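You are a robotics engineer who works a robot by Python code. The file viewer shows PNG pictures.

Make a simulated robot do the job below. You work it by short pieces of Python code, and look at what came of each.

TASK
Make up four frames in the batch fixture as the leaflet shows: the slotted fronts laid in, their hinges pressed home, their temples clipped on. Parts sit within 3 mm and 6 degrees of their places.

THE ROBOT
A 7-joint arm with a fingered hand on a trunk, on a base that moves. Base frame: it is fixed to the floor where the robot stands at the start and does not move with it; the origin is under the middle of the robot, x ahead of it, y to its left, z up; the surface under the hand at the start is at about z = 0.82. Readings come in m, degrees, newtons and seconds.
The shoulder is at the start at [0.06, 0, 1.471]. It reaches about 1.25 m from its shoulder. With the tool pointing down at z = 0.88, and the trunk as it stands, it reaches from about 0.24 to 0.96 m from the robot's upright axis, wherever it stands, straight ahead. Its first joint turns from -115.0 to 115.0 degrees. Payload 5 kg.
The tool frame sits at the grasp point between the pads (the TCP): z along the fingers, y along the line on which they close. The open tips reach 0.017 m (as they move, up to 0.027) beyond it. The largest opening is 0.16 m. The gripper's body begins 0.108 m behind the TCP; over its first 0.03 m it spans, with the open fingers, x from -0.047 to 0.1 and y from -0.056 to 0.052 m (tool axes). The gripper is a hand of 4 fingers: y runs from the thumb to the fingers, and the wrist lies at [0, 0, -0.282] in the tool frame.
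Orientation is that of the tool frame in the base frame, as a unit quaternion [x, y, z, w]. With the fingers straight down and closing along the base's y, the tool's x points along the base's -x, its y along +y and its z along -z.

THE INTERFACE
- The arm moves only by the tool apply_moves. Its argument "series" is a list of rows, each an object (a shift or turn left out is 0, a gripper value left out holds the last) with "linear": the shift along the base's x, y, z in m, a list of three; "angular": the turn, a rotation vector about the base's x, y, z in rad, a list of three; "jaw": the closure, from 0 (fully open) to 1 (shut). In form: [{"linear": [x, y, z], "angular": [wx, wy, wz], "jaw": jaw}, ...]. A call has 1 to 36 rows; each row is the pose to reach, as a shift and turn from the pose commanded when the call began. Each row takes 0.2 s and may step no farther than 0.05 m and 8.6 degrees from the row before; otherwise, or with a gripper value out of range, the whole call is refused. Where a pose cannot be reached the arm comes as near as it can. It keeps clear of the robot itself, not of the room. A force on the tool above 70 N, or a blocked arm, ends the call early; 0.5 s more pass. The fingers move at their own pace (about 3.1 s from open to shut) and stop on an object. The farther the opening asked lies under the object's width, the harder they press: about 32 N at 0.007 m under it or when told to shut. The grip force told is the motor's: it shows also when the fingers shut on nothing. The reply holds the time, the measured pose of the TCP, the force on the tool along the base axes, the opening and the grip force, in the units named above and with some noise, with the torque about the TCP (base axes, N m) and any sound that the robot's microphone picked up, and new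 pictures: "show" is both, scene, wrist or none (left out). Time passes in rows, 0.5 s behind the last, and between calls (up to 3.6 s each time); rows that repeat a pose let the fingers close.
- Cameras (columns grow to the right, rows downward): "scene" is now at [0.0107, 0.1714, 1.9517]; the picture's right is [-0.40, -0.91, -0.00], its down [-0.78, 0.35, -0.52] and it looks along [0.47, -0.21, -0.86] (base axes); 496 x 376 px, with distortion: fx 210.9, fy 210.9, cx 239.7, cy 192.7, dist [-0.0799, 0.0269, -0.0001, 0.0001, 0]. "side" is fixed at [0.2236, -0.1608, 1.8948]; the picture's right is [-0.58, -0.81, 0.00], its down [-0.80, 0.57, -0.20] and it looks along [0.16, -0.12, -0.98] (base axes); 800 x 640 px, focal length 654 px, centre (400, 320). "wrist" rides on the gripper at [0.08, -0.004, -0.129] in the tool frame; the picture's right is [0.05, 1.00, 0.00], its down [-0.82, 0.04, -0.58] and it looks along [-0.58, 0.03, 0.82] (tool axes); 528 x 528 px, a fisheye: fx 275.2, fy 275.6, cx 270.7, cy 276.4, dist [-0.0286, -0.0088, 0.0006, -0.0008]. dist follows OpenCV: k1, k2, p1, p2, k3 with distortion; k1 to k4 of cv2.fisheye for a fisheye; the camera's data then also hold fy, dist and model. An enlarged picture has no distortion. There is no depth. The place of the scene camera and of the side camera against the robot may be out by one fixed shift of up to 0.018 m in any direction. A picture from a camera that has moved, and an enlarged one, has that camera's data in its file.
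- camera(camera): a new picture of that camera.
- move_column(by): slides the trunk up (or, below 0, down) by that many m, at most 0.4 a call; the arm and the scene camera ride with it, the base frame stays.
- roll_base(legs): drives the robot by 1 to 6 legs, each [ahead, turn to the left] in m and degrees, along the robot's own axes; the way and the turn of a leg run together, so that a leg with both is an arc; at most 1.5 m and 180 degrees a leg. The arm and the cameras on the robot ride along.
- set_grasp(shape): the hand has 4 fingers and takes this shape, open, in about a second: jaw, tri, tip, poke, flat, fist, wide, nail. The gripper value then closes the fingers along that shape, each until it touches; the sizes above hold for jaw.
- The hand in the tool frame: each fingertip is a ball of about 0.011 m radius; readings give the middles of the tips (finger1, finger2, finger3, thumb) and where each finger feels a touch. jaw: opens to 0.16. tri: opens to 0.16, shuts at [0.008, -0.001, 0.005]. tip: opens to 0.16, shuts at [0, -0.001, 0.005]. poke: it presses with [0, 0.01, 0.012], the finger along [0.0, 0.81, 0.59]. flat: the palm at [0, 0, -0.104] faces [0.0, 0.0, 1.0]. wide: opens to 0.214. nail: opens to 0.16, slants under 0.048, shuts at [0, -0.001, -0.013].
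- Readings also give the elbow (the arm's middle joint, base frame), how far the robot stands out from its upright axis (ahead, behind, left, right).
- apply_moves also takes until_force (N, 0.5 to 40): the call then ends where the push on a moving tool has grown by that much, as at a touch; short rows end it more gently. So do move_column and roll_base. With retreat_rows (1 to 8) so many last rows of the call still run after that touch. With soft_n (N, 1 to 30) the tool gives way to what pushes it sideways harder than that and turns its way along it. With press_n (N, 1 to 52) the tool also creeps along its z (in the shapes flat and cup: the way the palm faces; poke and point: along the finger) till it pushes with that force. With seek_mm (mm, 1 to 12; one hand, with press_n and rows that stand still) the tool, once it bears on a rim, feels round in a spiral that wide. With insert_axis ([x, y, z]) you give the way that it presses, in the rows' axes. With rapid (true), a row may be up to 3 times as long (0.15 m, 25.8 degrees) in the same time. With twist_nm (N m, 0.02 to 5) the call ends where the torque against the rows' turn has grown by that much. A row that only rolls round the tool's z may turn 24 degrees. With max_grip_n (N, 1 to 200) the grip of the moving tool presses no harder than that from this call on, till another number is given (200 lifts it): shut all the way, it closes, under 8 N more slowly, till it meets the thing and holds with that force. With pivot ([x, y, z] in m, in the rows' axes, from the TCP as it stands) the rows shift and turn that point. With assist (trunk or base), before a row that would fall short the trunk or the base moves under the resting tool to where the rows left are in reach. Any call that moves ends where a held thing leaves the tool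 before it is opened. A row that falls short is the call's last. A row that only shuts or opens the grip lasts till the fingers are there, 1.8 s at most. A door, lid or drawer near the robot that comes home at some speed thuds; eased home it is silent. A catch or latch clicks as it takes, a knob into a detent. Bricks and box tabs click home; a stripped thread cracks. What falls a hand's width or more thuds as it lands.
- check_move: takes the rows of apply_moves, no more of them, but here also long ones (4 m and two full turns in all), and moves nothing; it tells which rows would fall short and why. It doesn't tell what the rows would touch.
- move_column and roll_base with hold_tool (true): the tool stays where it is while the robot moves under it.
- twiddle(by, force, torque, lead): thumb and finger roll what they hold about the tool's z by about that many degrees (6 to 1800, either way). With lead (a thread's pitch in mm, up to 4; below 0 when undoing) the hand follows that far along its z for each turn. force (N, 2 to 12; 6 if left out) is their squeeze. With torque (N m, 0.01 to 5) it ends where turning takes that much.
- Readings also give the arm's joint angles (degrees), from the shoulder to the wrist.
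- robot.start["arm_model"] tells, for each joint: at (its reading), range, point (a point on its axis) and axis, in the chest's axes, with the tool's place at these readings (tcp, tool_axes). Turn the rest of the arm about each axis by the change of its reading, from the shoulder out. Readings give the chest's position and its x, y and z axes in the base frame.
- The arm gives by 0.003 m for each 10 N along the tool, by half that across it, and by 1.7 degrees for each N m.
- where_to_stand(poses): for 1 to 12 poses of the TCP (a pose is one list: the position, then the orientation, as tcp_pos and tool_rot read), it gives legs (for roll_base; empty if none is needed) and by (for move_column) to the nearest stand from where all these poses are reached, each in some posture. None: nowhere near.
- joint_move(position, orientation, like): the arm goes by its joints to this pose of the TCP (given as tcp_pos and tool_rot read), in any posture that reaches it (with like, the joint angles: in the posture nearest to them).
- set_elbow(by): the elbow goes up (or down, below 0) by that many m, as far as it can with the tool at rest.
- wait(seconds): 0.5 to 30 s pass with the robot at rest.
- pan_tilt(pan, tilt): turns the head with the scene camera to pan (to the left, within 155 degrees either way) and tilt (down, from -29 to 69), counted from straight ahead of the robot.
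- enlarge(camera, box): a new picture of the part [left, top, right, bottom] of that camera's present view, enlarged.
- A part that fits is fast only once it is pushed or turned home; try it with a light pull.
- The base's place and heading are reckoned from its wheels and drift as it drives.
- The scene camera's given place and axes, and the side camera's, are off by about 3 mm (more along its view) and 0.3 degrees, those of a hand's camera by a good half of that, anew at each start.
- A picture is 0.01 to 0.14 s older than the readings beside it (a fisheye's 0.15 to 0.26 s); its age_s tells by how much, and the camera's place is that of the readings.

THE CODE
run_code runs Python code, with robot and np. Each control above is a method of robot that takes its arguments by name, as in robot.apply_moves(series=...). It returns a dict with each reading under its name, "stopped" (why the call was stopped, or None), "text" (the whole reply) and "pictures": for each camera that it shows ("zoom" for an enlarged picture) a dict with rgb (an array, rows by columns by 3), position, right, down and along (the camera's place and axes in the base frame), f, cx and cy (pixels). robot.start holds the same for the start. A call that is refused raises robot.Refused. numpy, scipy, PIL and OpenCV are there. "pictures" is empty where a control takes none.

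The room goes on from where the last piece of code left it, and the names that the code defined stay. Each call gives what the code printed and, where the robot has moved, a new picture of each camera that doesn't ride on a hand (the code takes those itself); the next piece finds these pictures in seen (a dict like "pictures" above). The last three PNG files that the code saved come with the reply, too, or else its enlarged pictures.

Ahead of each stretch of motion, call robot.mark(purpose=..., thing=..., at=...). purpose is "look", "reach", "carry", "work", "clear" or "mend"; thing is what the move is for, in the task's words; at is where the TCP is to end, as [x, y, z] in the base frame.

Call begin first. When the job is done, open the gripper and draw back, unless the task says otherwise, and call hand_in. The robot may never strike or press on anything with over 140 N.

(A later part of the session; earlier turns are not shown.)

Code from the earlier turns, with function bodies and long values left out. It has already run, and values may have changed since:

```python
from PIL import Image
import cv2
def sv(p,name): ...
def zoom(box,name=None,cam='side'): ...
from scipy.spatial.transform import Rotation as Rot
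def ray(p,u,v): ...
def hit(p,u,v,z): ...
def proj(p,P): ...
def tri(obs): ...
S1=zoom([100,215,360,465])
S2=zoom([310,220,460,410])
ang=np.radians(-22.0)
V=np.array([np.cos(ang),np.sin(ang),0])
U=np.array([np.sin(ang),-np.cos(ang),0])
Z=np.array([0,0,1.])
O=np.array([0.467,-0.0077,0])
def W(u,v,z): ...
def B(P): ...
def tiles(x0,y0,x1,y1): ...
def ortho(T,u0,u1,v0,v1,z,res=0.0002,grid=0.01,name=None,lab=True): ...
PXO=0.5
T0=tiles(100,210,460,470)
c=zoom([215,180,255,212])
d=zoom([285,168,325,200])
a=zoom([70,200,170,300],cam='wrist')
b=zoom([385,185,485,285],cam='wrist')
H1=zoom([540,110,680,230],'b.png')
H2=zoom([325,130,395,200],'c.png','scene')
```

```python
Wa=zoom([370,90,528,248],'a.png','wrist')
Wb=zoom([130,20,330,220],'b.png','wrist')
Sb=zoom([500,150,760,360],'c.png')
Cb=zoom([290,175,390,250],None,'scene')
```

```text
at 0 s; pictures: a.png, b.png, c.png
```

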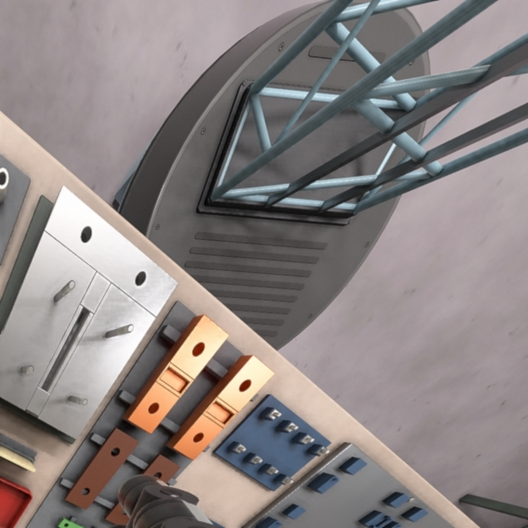

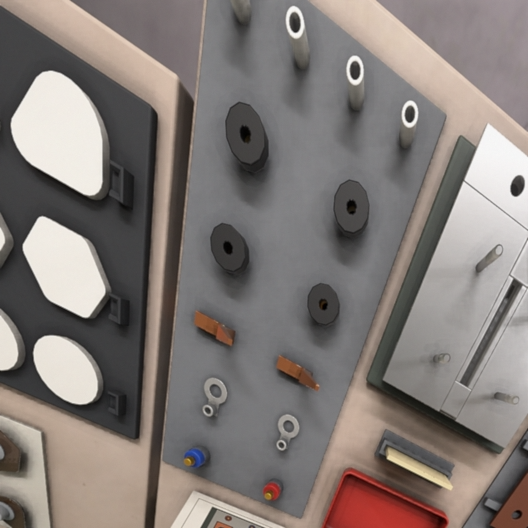

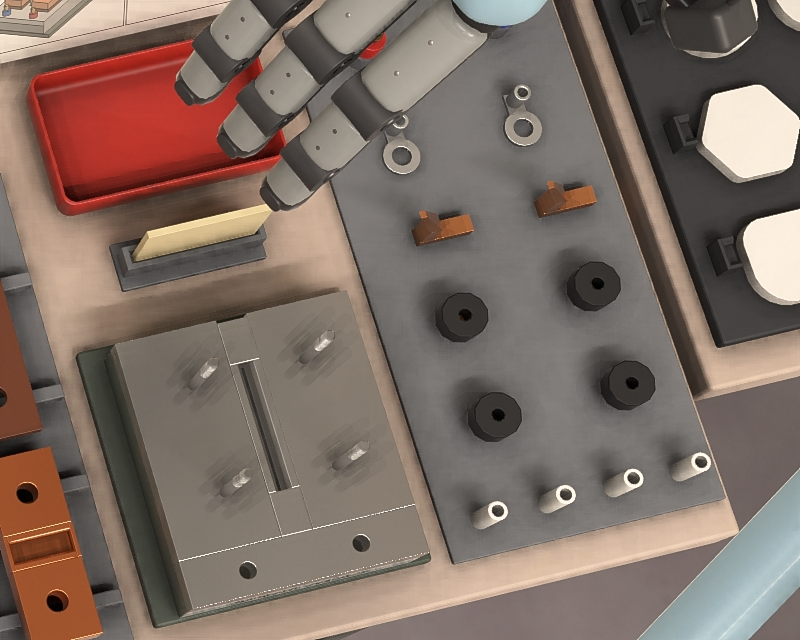

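```python
from scipy.optimize import least_squares
prs=[((Wb,295,20),(Sb,631,478)),((Wb,355.5,68.5),(Sb,565,495)),((Wb,410,111),(Sb,497.5,511)),((Wb,245,134),(Sb,632,383)),((Wb,351.5,207),(Sb,498,415)),((Wb,228,247.5),(Sb,598,284)),((Wb,323,304),(Sb,465,315)),
((Wb,215.5,390.5),(Sb,522.5,128.5)),((Wb,288,426),(Sb,401.5,156)),((Wa,87,234),(Sb,361,542.5)),((Wa,140.5,278),(Sb,247.5,570)),((Wa,199,349),(Sb,57,601)),((Wa,154,408.5),(Sb,27.5,492.5)),
((Wa,246,386),(S2,692.5,465)),((Wa,199,437),(S2,660.5,345)),((Wa,348,443),(S1,706,486)),((Wa,270,394),(S2,581,531)),((Wa,330,450),(S2,319,593))]
def shifted(p,s):
    q=dict(p); q['position']=np.array(p['position'])+s; return q
def res(x):
    r=[]
    for a,b in prs:
        o1,d1=ray(*a); o2,d2=ray(shifted(b[0],x),*b[1:]); n=np.cross(d1,d2); n/=np.linalg.norm(n); r.append((o1-o2)@n*1000)
    # fingertips
    return np.array(r)
for dz in (0,-0.006,-0.012,-0.016):
    s=least_squares(lambda x:res(np.array([x[0],x[1],dz])),[0,0]); print(dz,s.x.round(4),s.fun.round(1))
    sh=np.array([*s.x,dz])
    print([tri([a,(shifted(b[0],sh),)+b[1:]])[0][2].round(4) for a,b in prs])
R0=Rot.from_quat(robot.start['tool_rot']).as_matrix()
for t in robot.start['fingertips'][:3]:
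    P=np.array(robot.start['tcp_pos'])+R0@np.array(t); print(P,proj(H1,P),proj(H2,P))
TS=zoom([325,225,425,315]); TC=zoom([262,180,296,210],'a.png','scene')
```

```text
0 [0.004  0.0075] [ 0.5 -0.2  0.5 -0.9 -0.3 -0.8  0.5  1.6  1.8  0.2  0.8  0.7  0.5  0.2
  1.6  0.3  1.  -8.3]
[np.float64(0.8511), np.float64(0.8503), np.float64(0.8503), np.float64(0.8464), np.float64(0.8455), np.float64(0.8489), np.float64(0.8462), np.float64(0.8326), np.float64(0.8276), np.float64(0.861), np.float64(0.8591), np.float64(0.8477), np.float64(0.8484), np.float64(0.8482), np.float64(0.8474), np.float64(0.8225), np.float64(0.8211), np.float64(0.8273)]
-0.006 [0.0045 0.0032] [ 0.5 -0.2  0.5 -0.9 -0.3 -0.8  0.5  1.6  1.8  0.2  0.7  0.7  0.5  0.2
  1.6  0.3  1.  -8.2]
[np.float64(0.8541), np.float64(0.8533), np.float64(0.8533), np.float64(0.8494), np.float64(0.8485), np.float64(0.8519), np.float64(0.8492), np.float64(0.8357), np.float64(0.8308), np.float64(0.8639), np.float64(0.862), np.float64(0.8507), np.float64(0.8514), np.float64(0.8512), np.float64(0.8504), np.float64(0.8258), np.float64(0.8244), np.float64(0.8305)]
-0.012 [ 0.005 -0.001] [ 0.5 -0.2  0.5 -0.9 -0.3 -0.8  0.5  1.6  1.8  0.2  0.7  0.7  0.5  0.2
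  1.6  0.3  1.  -8.1]
[np.float64(0.8571), np.float64(0.8563), np.float64(0.8563), np.float64(0.8525), np.float64(0.8516), np.float64(0.8549), np.float64(0.8523), np.float64(0.8389), np.float64(0.834), np.float64(0.8668), np.float64(0.8649), np.float64(0.8537), np.float64(0.8544), np.float64(0.8542), np.float64(0.8534), np.float64(0.829), np.float64(0.8276), np.float64(0.8337)]
-0.016 [ 0.0053 -0.0039] [ 0.5 -0.2  0.5 -0.9 -0.3 -0.8  0.5  1.6  1.8  0.2  0.7  0.7  0.5  0.2
  1.6  0.3  1.  -8.1]
[np.float64(0.8591), np.float64(0.8583), np.float64(0.8583), np.float64(0.8545), np.float64(0.8536), np.float64(0.8569), np.float64(0.8543), np.float64(0.841), np.float64(0.8361), np.float64(0.8687), np.float64(0.8669), np.float64(0.8557), np.float64(0.8565), np.float64(0.8562), np.float64(0.8554), np.float64(0.8311), np.float64(0.8298), np.float64(0.8359)]
[ 0.33741446 -0.5523      1.06313961] [284.94357939 540.7836944 ] [147.76516311 288.13746444]
[ 0.3678146  -0.5522      1.06310041] [209.36896799 448.50004501] [128.17124198 264.96786555]
[ 0.39741454 -0.5521      1.06315961] [136.68591295 359.49203946] [109.62370402 242.93704344]
at 0 s; pictures: a.png
```

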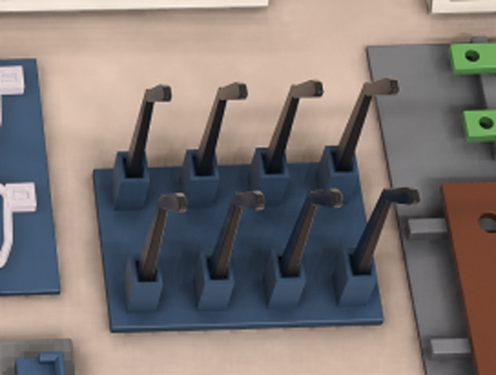

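```python
SH=np.array([0.005,-0.002,-0.013])
def t2(a,b):
    X,e=tri([(shifted(a[0],SH),)+a[1:],(shifted(b[0],SH),)+b[1:]]); return (B(X)*1000).round(1),e
print('tip FL',t2((TS,179,489),(TC,181,203)))
print('tip FR',t2((TS,661,376),(TC,413,196)))
print('tip BL',t2((TS,120,230),(TC,165,94)))
print('tip BR',t2((TS,596,117),(TC,393,87)))
print('bend FL',t2((TS,168,410),(TC,166,195)))
print('bend FR',t2((TS,628,304),(TC,392,189)))
print('bend BL',t2((TS,111,163),(TC,152,88)))
print('bend BR',t2((TS,567,58),(TC,374,81)))
print('holder top FL corner',t2((TS,173,534),(TC,128,287)),t2((TS,227,524),(TC,159,286)))
print('holder bot FL corner',t2((TS,182,563),(TC,126,311)))
print('tray',t2((TS,160,601),(TC,110,327)),t2((TS,703,475),(TC,383,320)))
ps=[shifted(p,SH) for p in T0]
Cf=zoom([205,180,240,208],None,'scene'); Cg=zoom([205,205,245,237],None,'scene')
a=ortho(ps,-0.18,0.02,0.10,0.24,0.838,0.00025); b=ortho(shifted(Cf,SH),-0.18,0.02,0.10,0.24,0.838,0.00025)
Image.fromarray(np.vstack([a,b,(a//2+b//2)])).save('a.png')
```

```text
tip FL (array([206.8,  78.4, 958.2]), [0.17, 0.17])
tip FR (array([308.2,  79.2, 956.9]), [0.36, 0.36])
tip BL (array([206.7, 135.8, 955.8]), [0.19, 0.19])
tip BR (array([308.6, 136.9, 955. ]), [0.07, 0.07])
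bend FL (array([207.8, 105.4, 919.8]), [0.66, 0.66])
bend FR (array([309.2, 104.8, 921. ]), [1.19, 1.19])
bend BL (array([207.7, 161.6, 921.3]), [0.55, 0.55])
bend BR (array([309. , 160.4, 924.5]), [1.18, 1.18])
holder top FL corner (array([199.8,  97.9, 845.6]), [0.43, 0.43]) (array([213. ,  95.6, 850.9]), [0.25, 0.25])
holder bot FL corner (array([200.2,  94.8, 827.9]), [0.11, 0.11])
tray (array([192.8,  88.5, 823.3]), [0.33, 0.33]) (array([323.4,  88.1, 823.7]), [0.18, 0.18])
at 0 s; pictures: a.png
```

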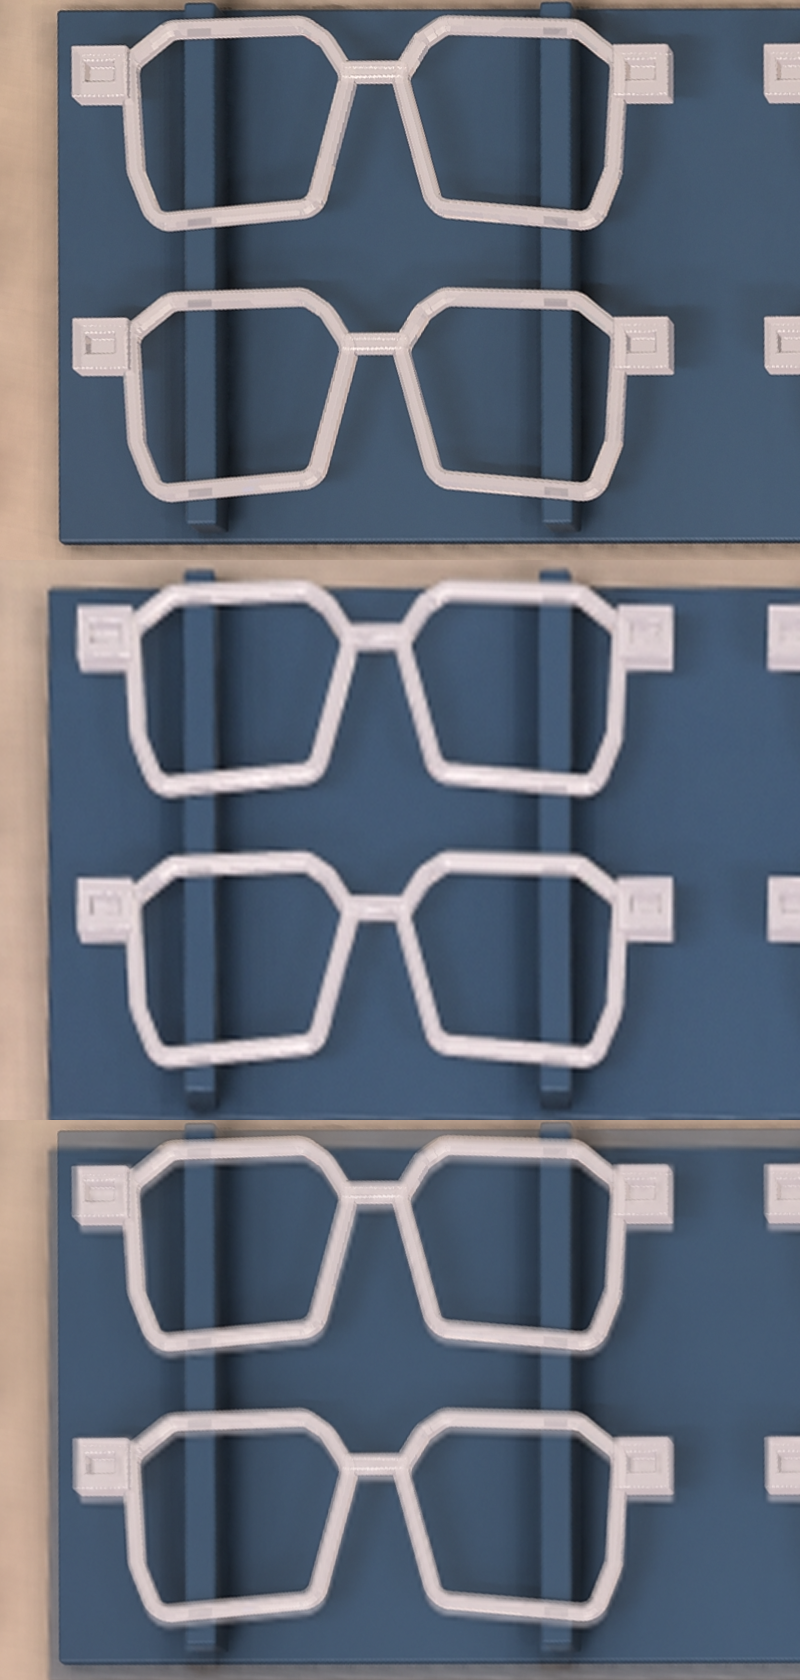

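```python
def Rtool(yd,zd=-Z):
    y=np.array(yd,float); z=np.array(zd,float); z/=np.linalg.norm(z); y=y-z*(y@z); y/=np.linalg.norm(y)
    return Rot.from_matrix(np.stack([np.cross(y,z),y,z],1))
st={'p':np.array(robot.start['tcp_pos']),'R':Rot.from_quat(robot.start['tool_rot']),'jaw':0.0}
def chk(poses):
    rows=[{'linear':list(map(float,p-st['p'])),'angular':list(map(float,(R*st['R'].inv()).as_rotvec()))} for p,R in poses]
    r=robot.check_move(series=rows); return r['text']
for nm,yd in (('-V',-V),('-U',-U)):
    R=Rtool(yd)
    print(nm,chk([(W(0.09,0.22,1.05),R),(W(0.09,0.22,0.845),R),(W(-0.09,0.22,0.845),R),(W(-0.09,-0.03,0.845),R),(W(0.16,-0.03,0.845),R),(W(0.21,-0.04,0.845),R),(W(0.31,-0.04,0.845),R)]))
La=zoom([40,20,380,250]); Lb=zoom([205,128,295,190],'a.png','scene')
```

```text
-V every row is in reach
fingertips at the last pose, as now bent (base frame): [[0.219, -0.274, 0.838], [0.231, -0.246, 0.838], [0.242, -0.218, 0.838], [0.399, -0.314, 0.841]]
-U every row is in reach
fingertips at the last pose, as now bent (base frame): [[0.32, -0.185, 0.838], [0.348, -0.196, 0.838], [0.376, -0.208, 0.838], [0.28, -0.365, 0.841]]
at 0 s; pictures: scene, side, a.png
```

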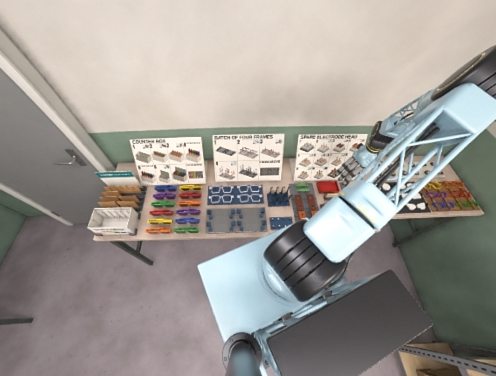

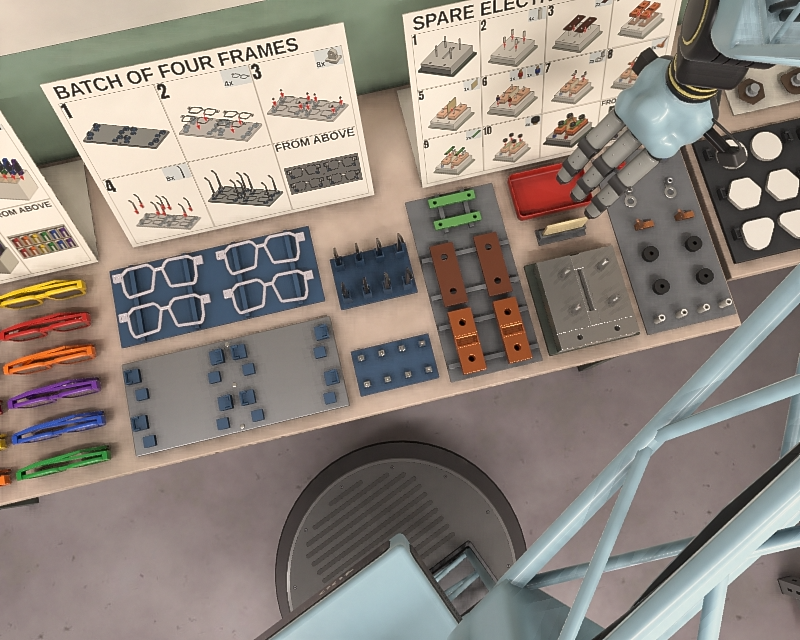

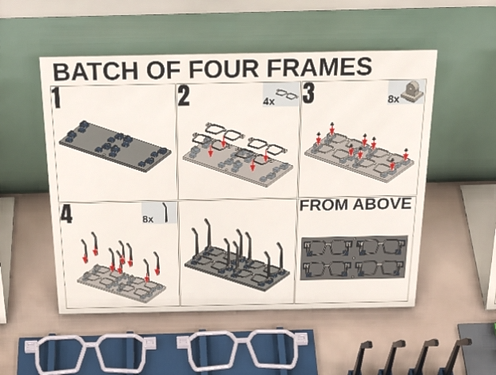

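```python
print(t2((La,220,581),(Lb,59,313)),t2((La,787,458),(Lb,414,307)),t2((La,714,53),(Lb,437,50)),t2((La,1,199),(Lb,40,57)))
print(B(robot.start['tcp_pos']))
a=ortho(ps,0.0,0.19,0.10,0.25,0.839,0.0002,name='a.png')
a=ortho(ps,-0.02,0.19,-0.08,0.08,0.843,0.0002,name='b.png')
```

```text
(array([-124.5,  274.7,  825.3]), [0.03, 0.03]) (array([292.5, 273.7, 819.7]), [0.51, 0.51]) (array([ 292.9,  421.5, 1081.1]), [0.53, 0.53]) (array([-123.1,  421.7, 1084.4]), [0.66, 0.66])
[0.62553405 0.14552581 1.0704    ]
at 0 s; pictures: a.png, b.png
```

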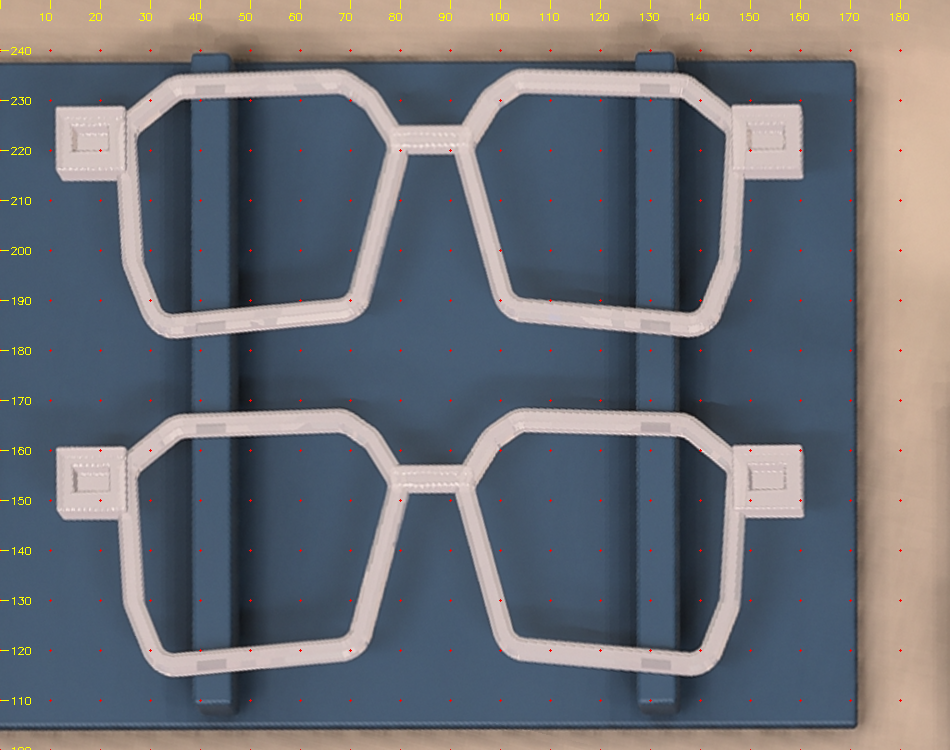

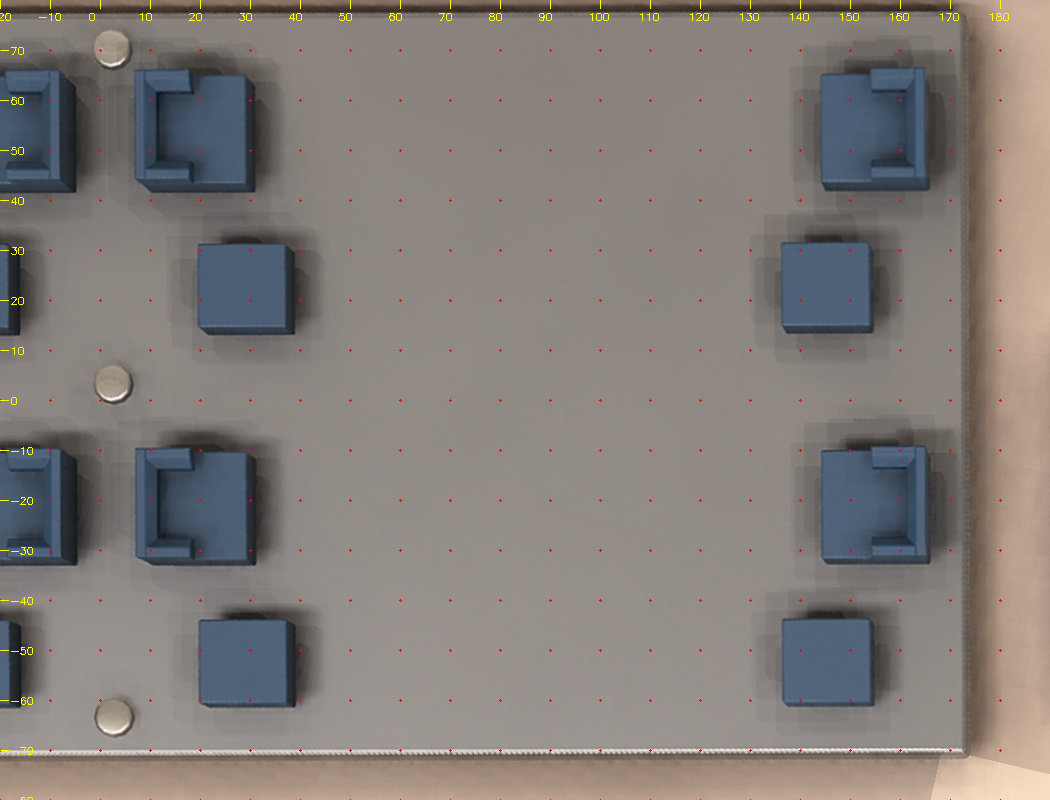

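```python
from scipy.interpolate import PchipInterpolator
LOG=[]
def brief(r):
    s='t=%.1f uvz=%s F=%s w=%.4f gf=%.1f stop=%s'%(r['clock'],(B(r['tcp_pos'])*1000).round(1),np.round([np.dot(r['ft_force'],U),np.dot(r['ft_force'],V),r['ft_force'][2]],1),r['gripper_width'],r['gripper_force'],r['stopped'])
    known=('clock','tcp_pos','tool_rot','ft_force','moment','gripper_width','gripper_force','shape','fingertips','joint angles','elbow','trunk travel','robot x','stands out','chest','head pan','at ')
    ex=[l for l in r['text'].split('\n') if not l.startswith(known)]
    return s+(' | '+' | '.join(ex) if ex else '')
def send(poses,jaws=None,quiet=False,resync=False,**kw):
    global last
    rows=[]
    for i,(p,R) in enumerate(poses):
        row={'linear':[float(a) for a in p-st['p']],'angular':[float(a) for a in (R*st['R'].inv()).as_rotvec()]}
        if jaws is not None and jaws[i] is not None: row['jaw']=float(jaws[i]); st['jaw']=float(jaws[i])
        rows.append(row)
    r=robot.apply_moves(series=rows,**kw); last=r; LOG.append(r['text'])
    if r['stopped'] or resync:
        st['p']=np.array(r['tcp_pos']); st['R']=poses[-1][1] if (poses[-1][1]*Rot.from_quat(r['tool_rot']).inv()).magnitude()<0.02 else Rot.from_quat(r['tool_rot'])
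    else: st['p'],st['R']=np.array(poses[-1][0]),poses[-1][1]
    if not quiet: print(brief(r))
    return r
def path(wps,R=None,step=0.035,astep=6.5,rspan=(0,1),nmin=2):
    """smooth path from the commanded pose through the way points (base frame)"""
    P=np.array([st['p']]+[np.array(w) for w in wps]); R=R or st['R']
    d=np.r_[0,np.cumsum(np.maximum(np.linalg.norm(np.diff(P,axis=0),axis=1),1e-6))]
    f=PchipInterpolator(d,np.array([B(p) for p in P])); rv=(R*st['R'].inv()).as_rotvec()
    for n in range(nmin,37):
        t=np.arange(0,n+1)/n; s=0.35*t+0.65*(3*t**2-2*t**3)
        Q=np.array([W(*q) for q in f(s*d[-1])]); a=np.clip((s-rspan[0])/(rspan[1]-rspan[0]),0,1)
        if np.linalg.norm(np.diff(Q,axis=0),axis=1).max()<=step and np.degrees(np.diff(a).max()*np.linalg.norm(rv))<=astep: break
    return [(Q[i],Rot.from_rotvec(rv*a[i])*st['R']) for i in range(1,n+1)]
def go(wps,R=None,jaw=None,step=0.035,astep=6.5,rspan=(0,1),nmin=2,jaw_from=0,**kw):
    ps_=path(wps,R,step,astep,rspan,nmin)
    j=None if jaw is None else [jaw if i>=jaw_from*len(ps_) else None for i in range(len(ps_))]
    return send(ps_,j,**kw)
def wcam(): return robot.camera(camera='wrist')['pictures']['wrist']
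ang=np.radians(-21.85)
V=np.array([np.cos(ang),np.sin(ang),0]); U=np.array([np.sin(ang),-np.cos(ang),0])
RF=Rtool(-V)
robot.mark(purpose='reach',thing='front',at=list(W(0.086,0.146,0.845)))
r=robot.set_grasp(shape='tip'); print(r['text'])
r=go([W(0.30,0.12,1.055),W(0.14,0.14,1.02),W(0.086,0.146,0.93)],RF,jaw=0.76,step=0.045)
print(r['text'])
w1=wcam(); sv(w1,'a.png'); r1=r
```

```text
clock: 0.9
tcp_pos: [0.3676, -0.6422, 1.0704]
tool_rot: [0.0, 1.0, 0.0, 0.001]
ft_force: [0.0, 0.0, 0.6]
moment: [0.05, -0.02, -0.02]
gripper_width: 0.1602
gripper_force: 0.0
shape: tip
fingertips: [[0.03, 0.118, -0.0089], [-0.0002, 0.09, 0.0073], [-0.0304, 0.1178, -0.0083], [-0.0001, -0.0931, 0.0043]]
joint angles: [77.4, 56.8, 18.5, 93.4, -27.9, 34.4, -133.4]
elbow: [0.1673, -0.427, 1.7099]
trunk travel left (down, up): [-0.826, 0.164]
robot x, y, heading: [-0.0003, 0.001, -0.0]
stands out: [0.437, 0.31, 0.35, 0.751]
chest position: [0.0007, 0.0001, 1.47]
chest axes: [[1.0, 0.0, 0.0], [0.0, 1.0, 0.0003], [0.0, -0.0003, 1.0]]
head pan, tilt: [-23.9, 58.9]
t=5.2 uvz=[ 84.1 146.1 929.2] F=[-0.5  1.  -0.6] w=0.0378 gf=0.0 stop=None | joints allow a turn about the tool's z of: [360.0, -70.0]
clock: 5.2
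tcp_pos: [0.5713, -0.1401, 0.9292]
tool_rot: [-0.559, 0.829, -0.001, 0.0]
ft_force: [1.1, 0.1, -0.6]
moment: [-0.06, 0.02, 0.0]
gripper_width: 0.0378
gripper_force: 0.0
shape: tip
fingertips: [[0.03, 0.1249, -0.0151], [0.0, 0.0296, 0.0058], [-0.0301, 0.1259, -0.0159], [-0.0003, -0.0316, 0.0039]]
joint angles: [19.5, 62.1, 4.5, 114.9, -53.0, 5.0, -122.5]
elbow: [0.494, -0.1508, 1.6648]
joints allow a turn about the tool's z of: [360.0, -70.0]
trunk travel left (down, up): [-0.826, 0.164]
robot x, y, heading: [-0.0003, 0.001, -0.0]
stands out: [0.654, 0.31, 0.35, 0.35]
chest position: [0.0001, 0.0009, 1.4717]
chest axes: [[1.0, 0.0, -0.0001], [0.0, 1.0, -0.0004], [0.0001, 0.0004, 1.0]]
head pan, tilt: [-23.9, 58.9]
at 5 s; pictures: scene, side, a.png
```

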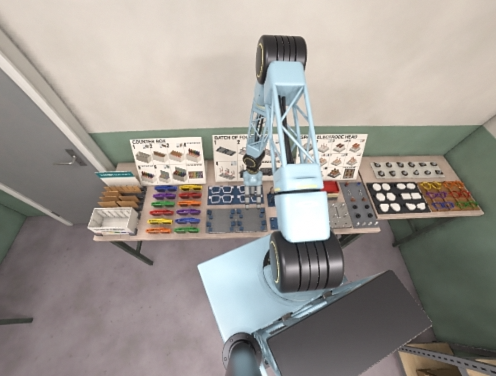

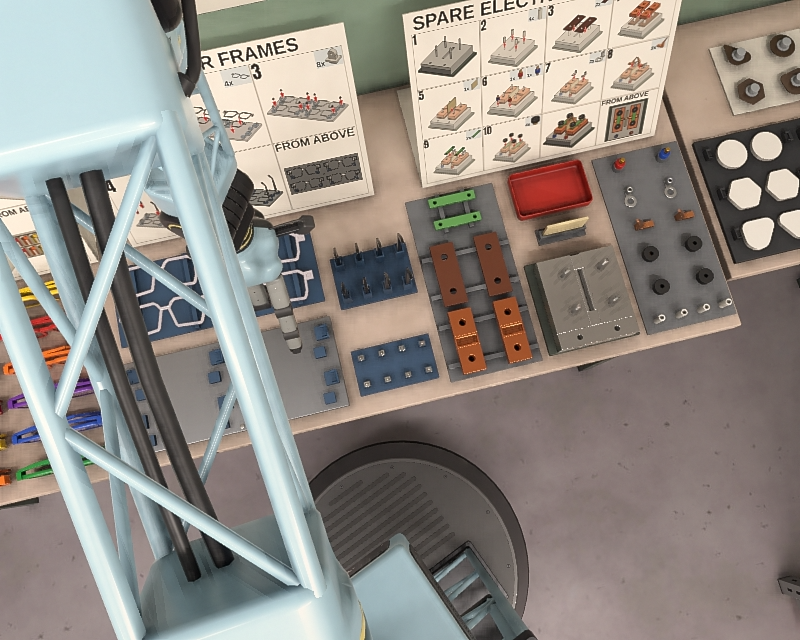

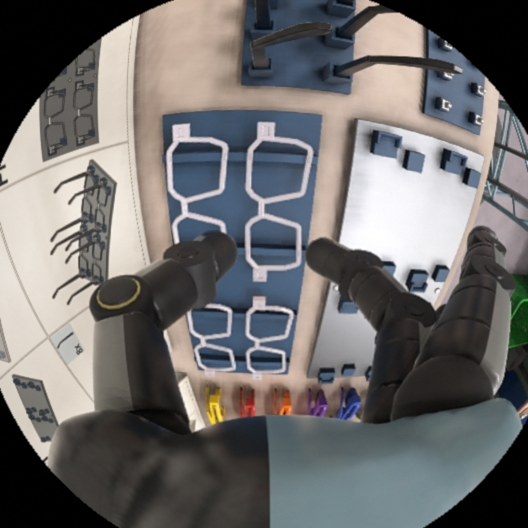

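```python
def wz(box):
    r=robot.enlarge(camera='wrist',box=box); global last; last=r
    return r['pictures']['zoom']
def wzat(P,half=44):
    p=robot.camera(camera='wrist')['pictures']['wrist']; c=proj(p,P)
    x=int(np.clip(round(c[0]),half,528-half)); y=int(np.clip(round(c[1]),half,528-half))
    return wz([x-half,y-half,x+half,y+half])
r=robot.camera(camera='wrist'); print(r['text'])
TW1=[wzat(W(u,v,0.84),50) for u in (0.15,0.09,0.02) for v in (0.21,0.14,0.05,-0.03)]
print(B(TW1[0]['position']))
a=ortho(TW1,0.0,0.19,0.10,0.25,0.839,0.0002,name='a.png')
a=ortho(TW1,-0.02,0.19,-0.08,0.08,0.843,0.0002,name='b.png')
sv(wz([180,190,380,390]),'c.png')
```

```text
taken
[0.16426938 0.14947556 1.0575    ]
at 5 s; pictures: a.png, b.png, c.png
```

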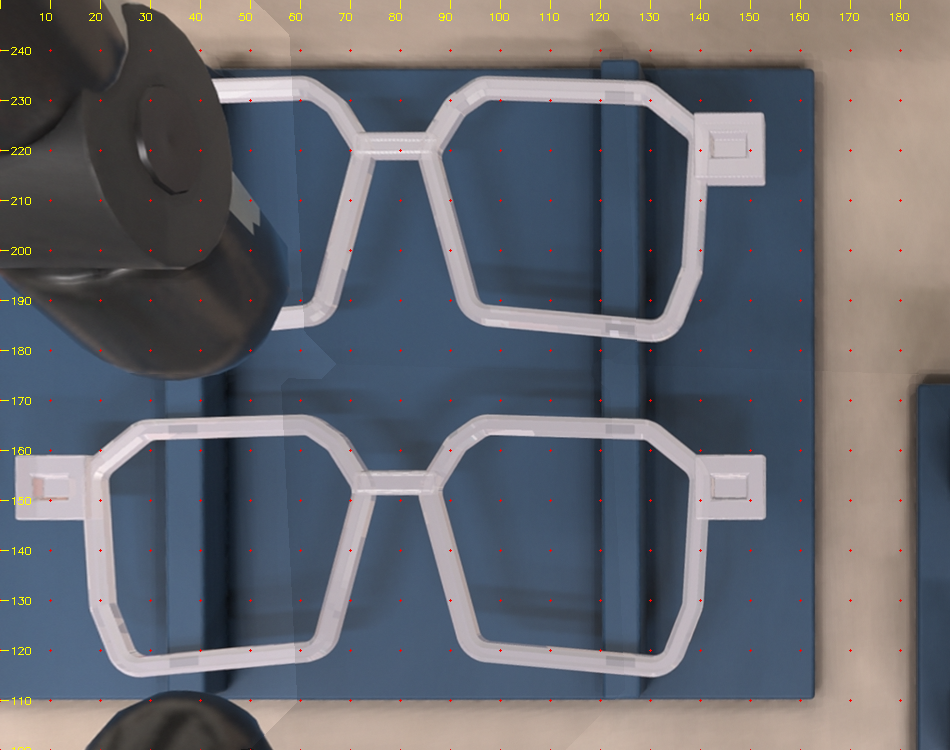

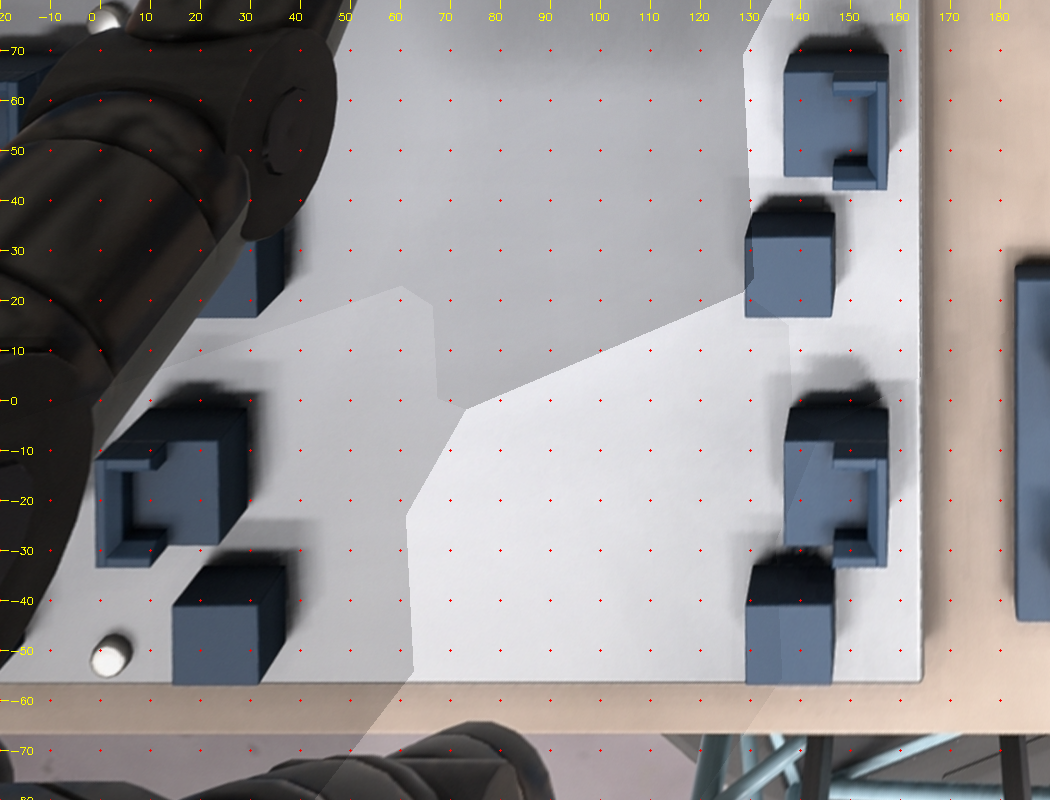

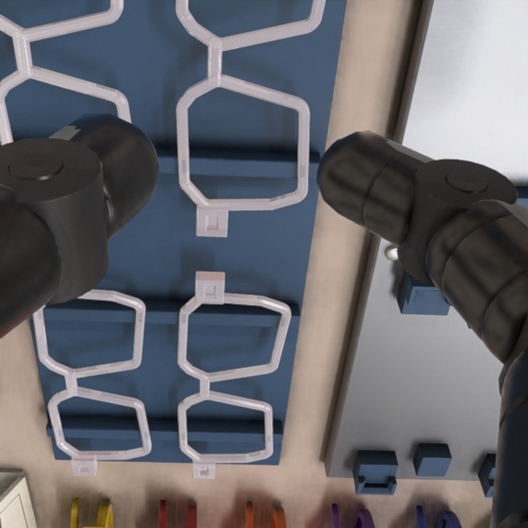

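```python
def tool2base(r,t): return np.array(r['tcp_pos'])+Rot.from_quat(r['tool_rot']).apply(t)
def draw_ball(img,p,C,rad=0.011,col=(0,255,0),sc=1):
    o=np.array(p['position']); d=C-o; L=np.linalg.norm(d); d/=L
    e1=np.cross(d,[0.3,0.5,0.1]); e1/=np.linalg.norm(e1); e2=np.cross(d,e1)
    a=np.linspace(0,2*np.pi,60); rr=rad*np.sqrt(1-(rad/L)**2)
    P=C-d*rad**2/L+rr*(np.cos(a)[:,None]*e1+np.sin(a)[:,None]*e2)
    for q in (proj(p,P)-PXO)*sc: cv2.circle(img,(int(round(q[0])),int(round(q[1]))),1,col,-1)
ims=[]
for t in (r1['fingertips'][3],r1['fingertips'][1],r1['fingertips'][0]):
    C=tool2base(r1,t); p=wzat(C,44); im=np.ascontiguousarray(p['rgb']).astype(np.uint8).copy(); im=(255*(im/255.)**0.6).astype(np.uint8); draw_ball(im,p,C); ims.append(im)
Image.fromarray(np.hstack(ims)).save('a.png')
Rm=Rot.from_quat(r1['tool_rot']); print(Rm.inv().apply(np.array(w1['position'])-r1['tcp_pos']), Rm.inv().apply([w1['right'],w1['down'],w1['along']]))
```

```text
[ 0.08033224 -0.00383689 -0.12820406] [[ 5.26679821e-02  9.98574674e-01  7.02804977e-04]
 [-8.14805053e-01  4.33570461e-02 -5.77984267e-01]
 [-5.77245643e-01  2.98805693e-02  8.16006537e-01]]
at 5 s; pictures: a.png
```

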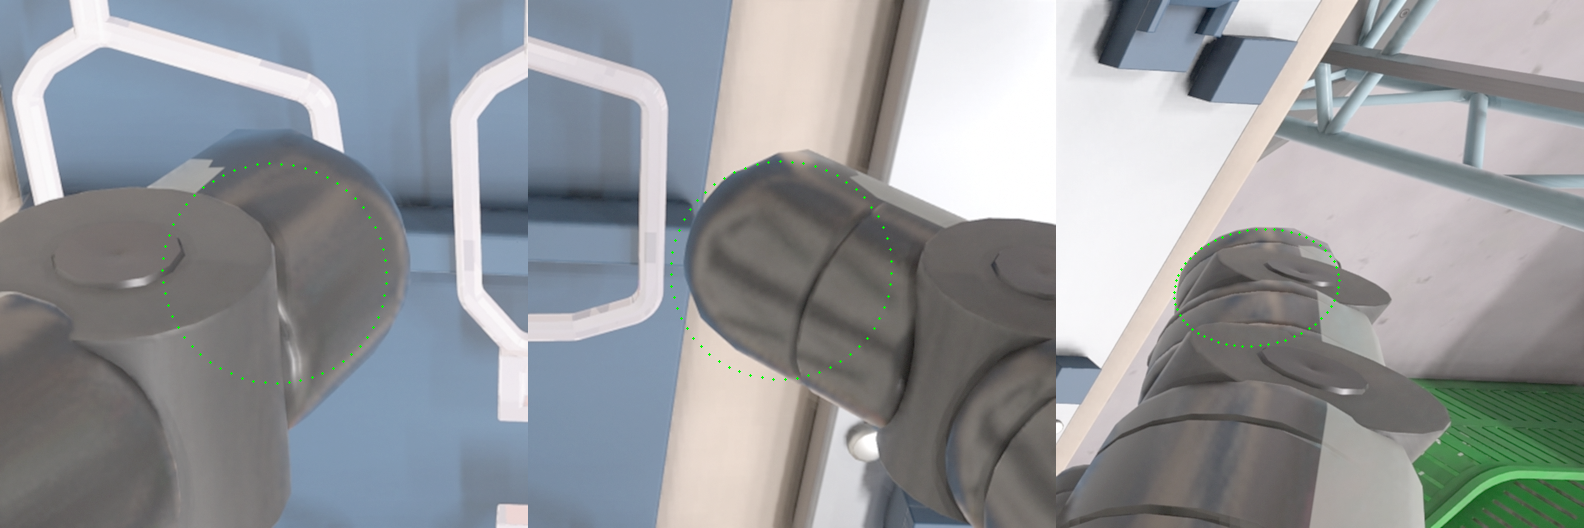

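```python
r=go([W(0.0793,0.145,0.868)],jaw=0.775,step=0.02); r2=r; print(r['fingertips'],r['tool_rot'],r['joint angles'])
TW2=[wzat(W(u,v,0.84),50) for u in (0.15,0.11,0.07,0.02) for v in (0.16,0.12)]
a=ortho(TW2,-0.01,0.17,0.10,0.19,0.840,0.00015,name='a.png')
a=ortho(TW1,-0.01,0.17,0.10,0.19,0.840,0.00015,name='b.png')
```

```text
t=6.4 uvz=[ 78.5 146.3 866.5] F=[ 0.5 -0.1  0. ] w=0.0365 gf=0.1 stop=None | joints allow a turn about the tool's z of: [360.0, -160.0]
[[0.03, 0.1249, -0.0151], [0.0009, 0.0291, 0.0061], [-0.0301, 0.1259, -0.0159], [-0.0011, -0.0307, 0.0037]] [-0.559, 0.829, -0.002, -0.001] [15.2, 69.2, 0.6, 110.3, -52.9, 0.8, -120.1]
at 6 s; pictures: scene, side, a.png, b.png
```

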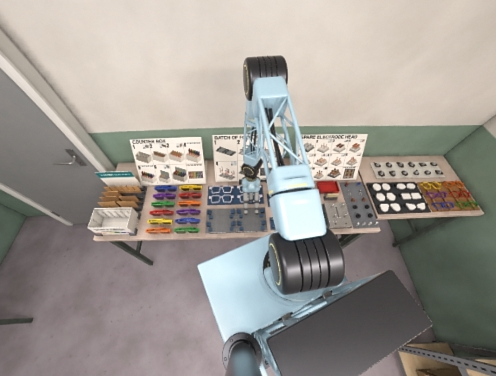

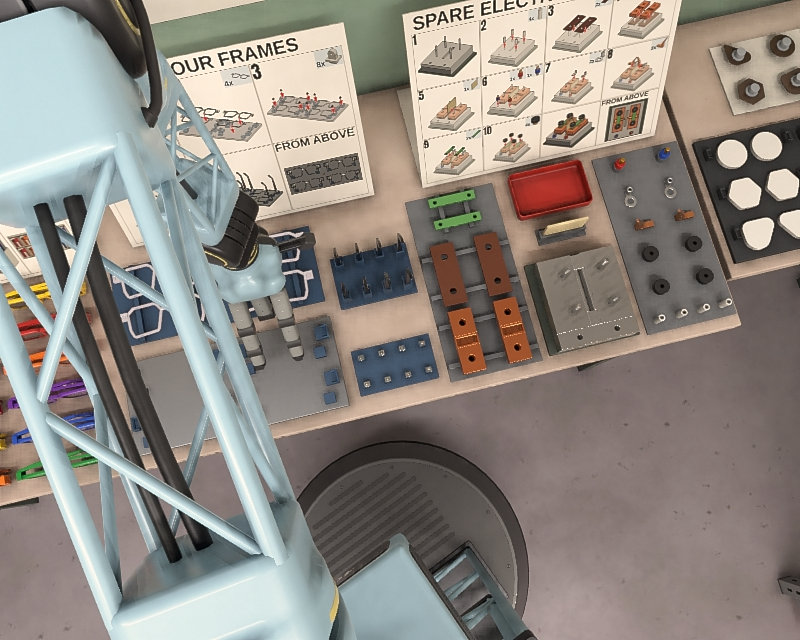

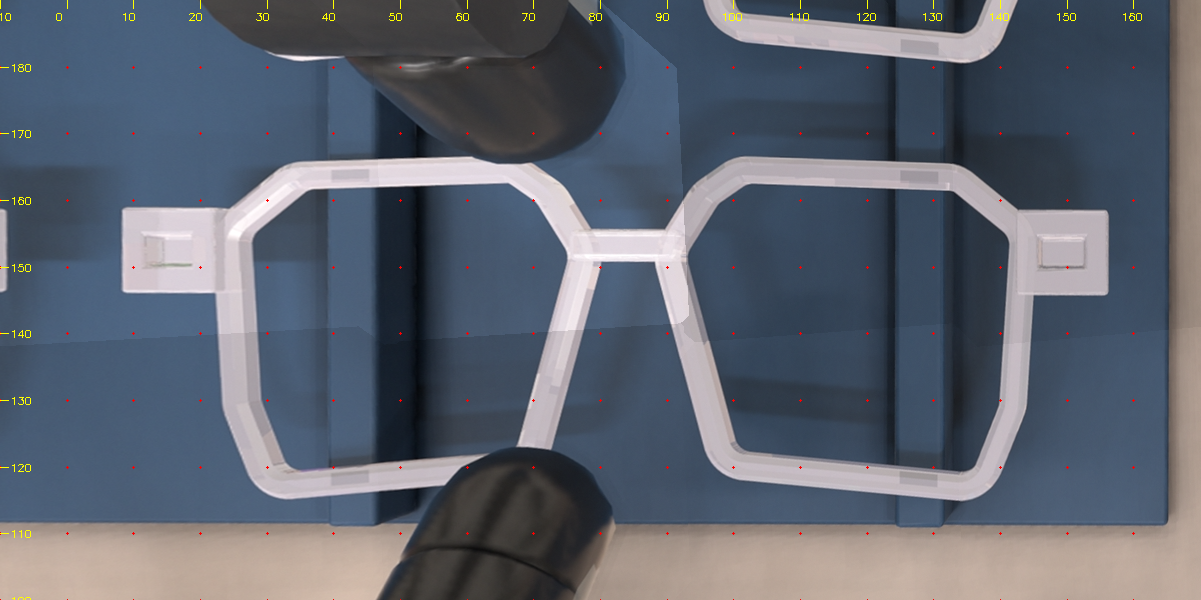

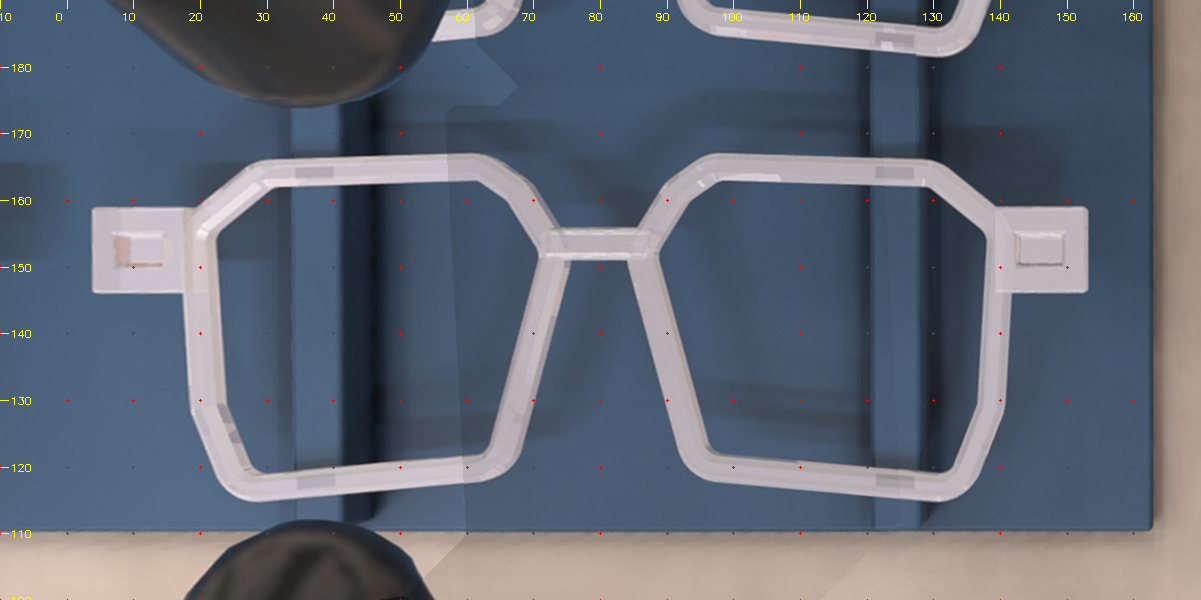

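```python
def front_view(z=0.840,uc=0.08,vc=0.153): return [wzat(W(uc+du,vc+dv,z),50) for du in (0.07,0.03,-0.01,-0.06) for dv in (0.007,-0.033)]
Ta=front_view(); print(B(Ta[0]['position']),Ta[0]['along'],B(TW2[0]['position']),TW2[0]['along'],TW1[0]['along'])
r=robot.wait(seconds=0.5); print(brief(r),r['tool_rot'],r['fingertips'],r['joint angles'],r['chest position'])
Tb=front_view(); print(B(Tb[0]['position']),Tb[0]['along'])
a=ortho(Ta,-0.01,0.17,0.10,0.19,0.840,0.00015,name='a.png')
a=ortho(Tb,-0.01,0.17,0.10,0.19,0.840,0.00015,name='b.png')
```

```text
[0.15981329 0.14876613 0.9963    ] [ 0.1903  0.5443 -0.817 ] [0.15981329 0.14876613 0.9963    ] [ 0.1903  0.5443 -0.817 ] [ 0.1896  0.545  -0.8167]
t=6.9 uvz=[ 78.4 145.9 866.9] F=[0.  1.5 0.5] w=0.0365 gf=0.1 stop=None | mean force: [-0.38, -0.04, 0.36] [-0.559, 0.829, -0.002, 0.0] [[0.03, 0.1249, -0.0151], [0.0009, 0.0291, 0.0061], [-0.0301, 0.1259, -0.0159], [-0.0011, -0.0307, 0.0037]] [15.1, 69.1, 0.4, 110.4, -52.8, 0.6, -120.1] [0.0001, 0.0004, 1.4716]
[0.15981375 0.14822762 0.9967    ] [ 0.1909  0.5441 -0.817 ]
at 7 s; pictures: scene, side, a.png, b.png
```

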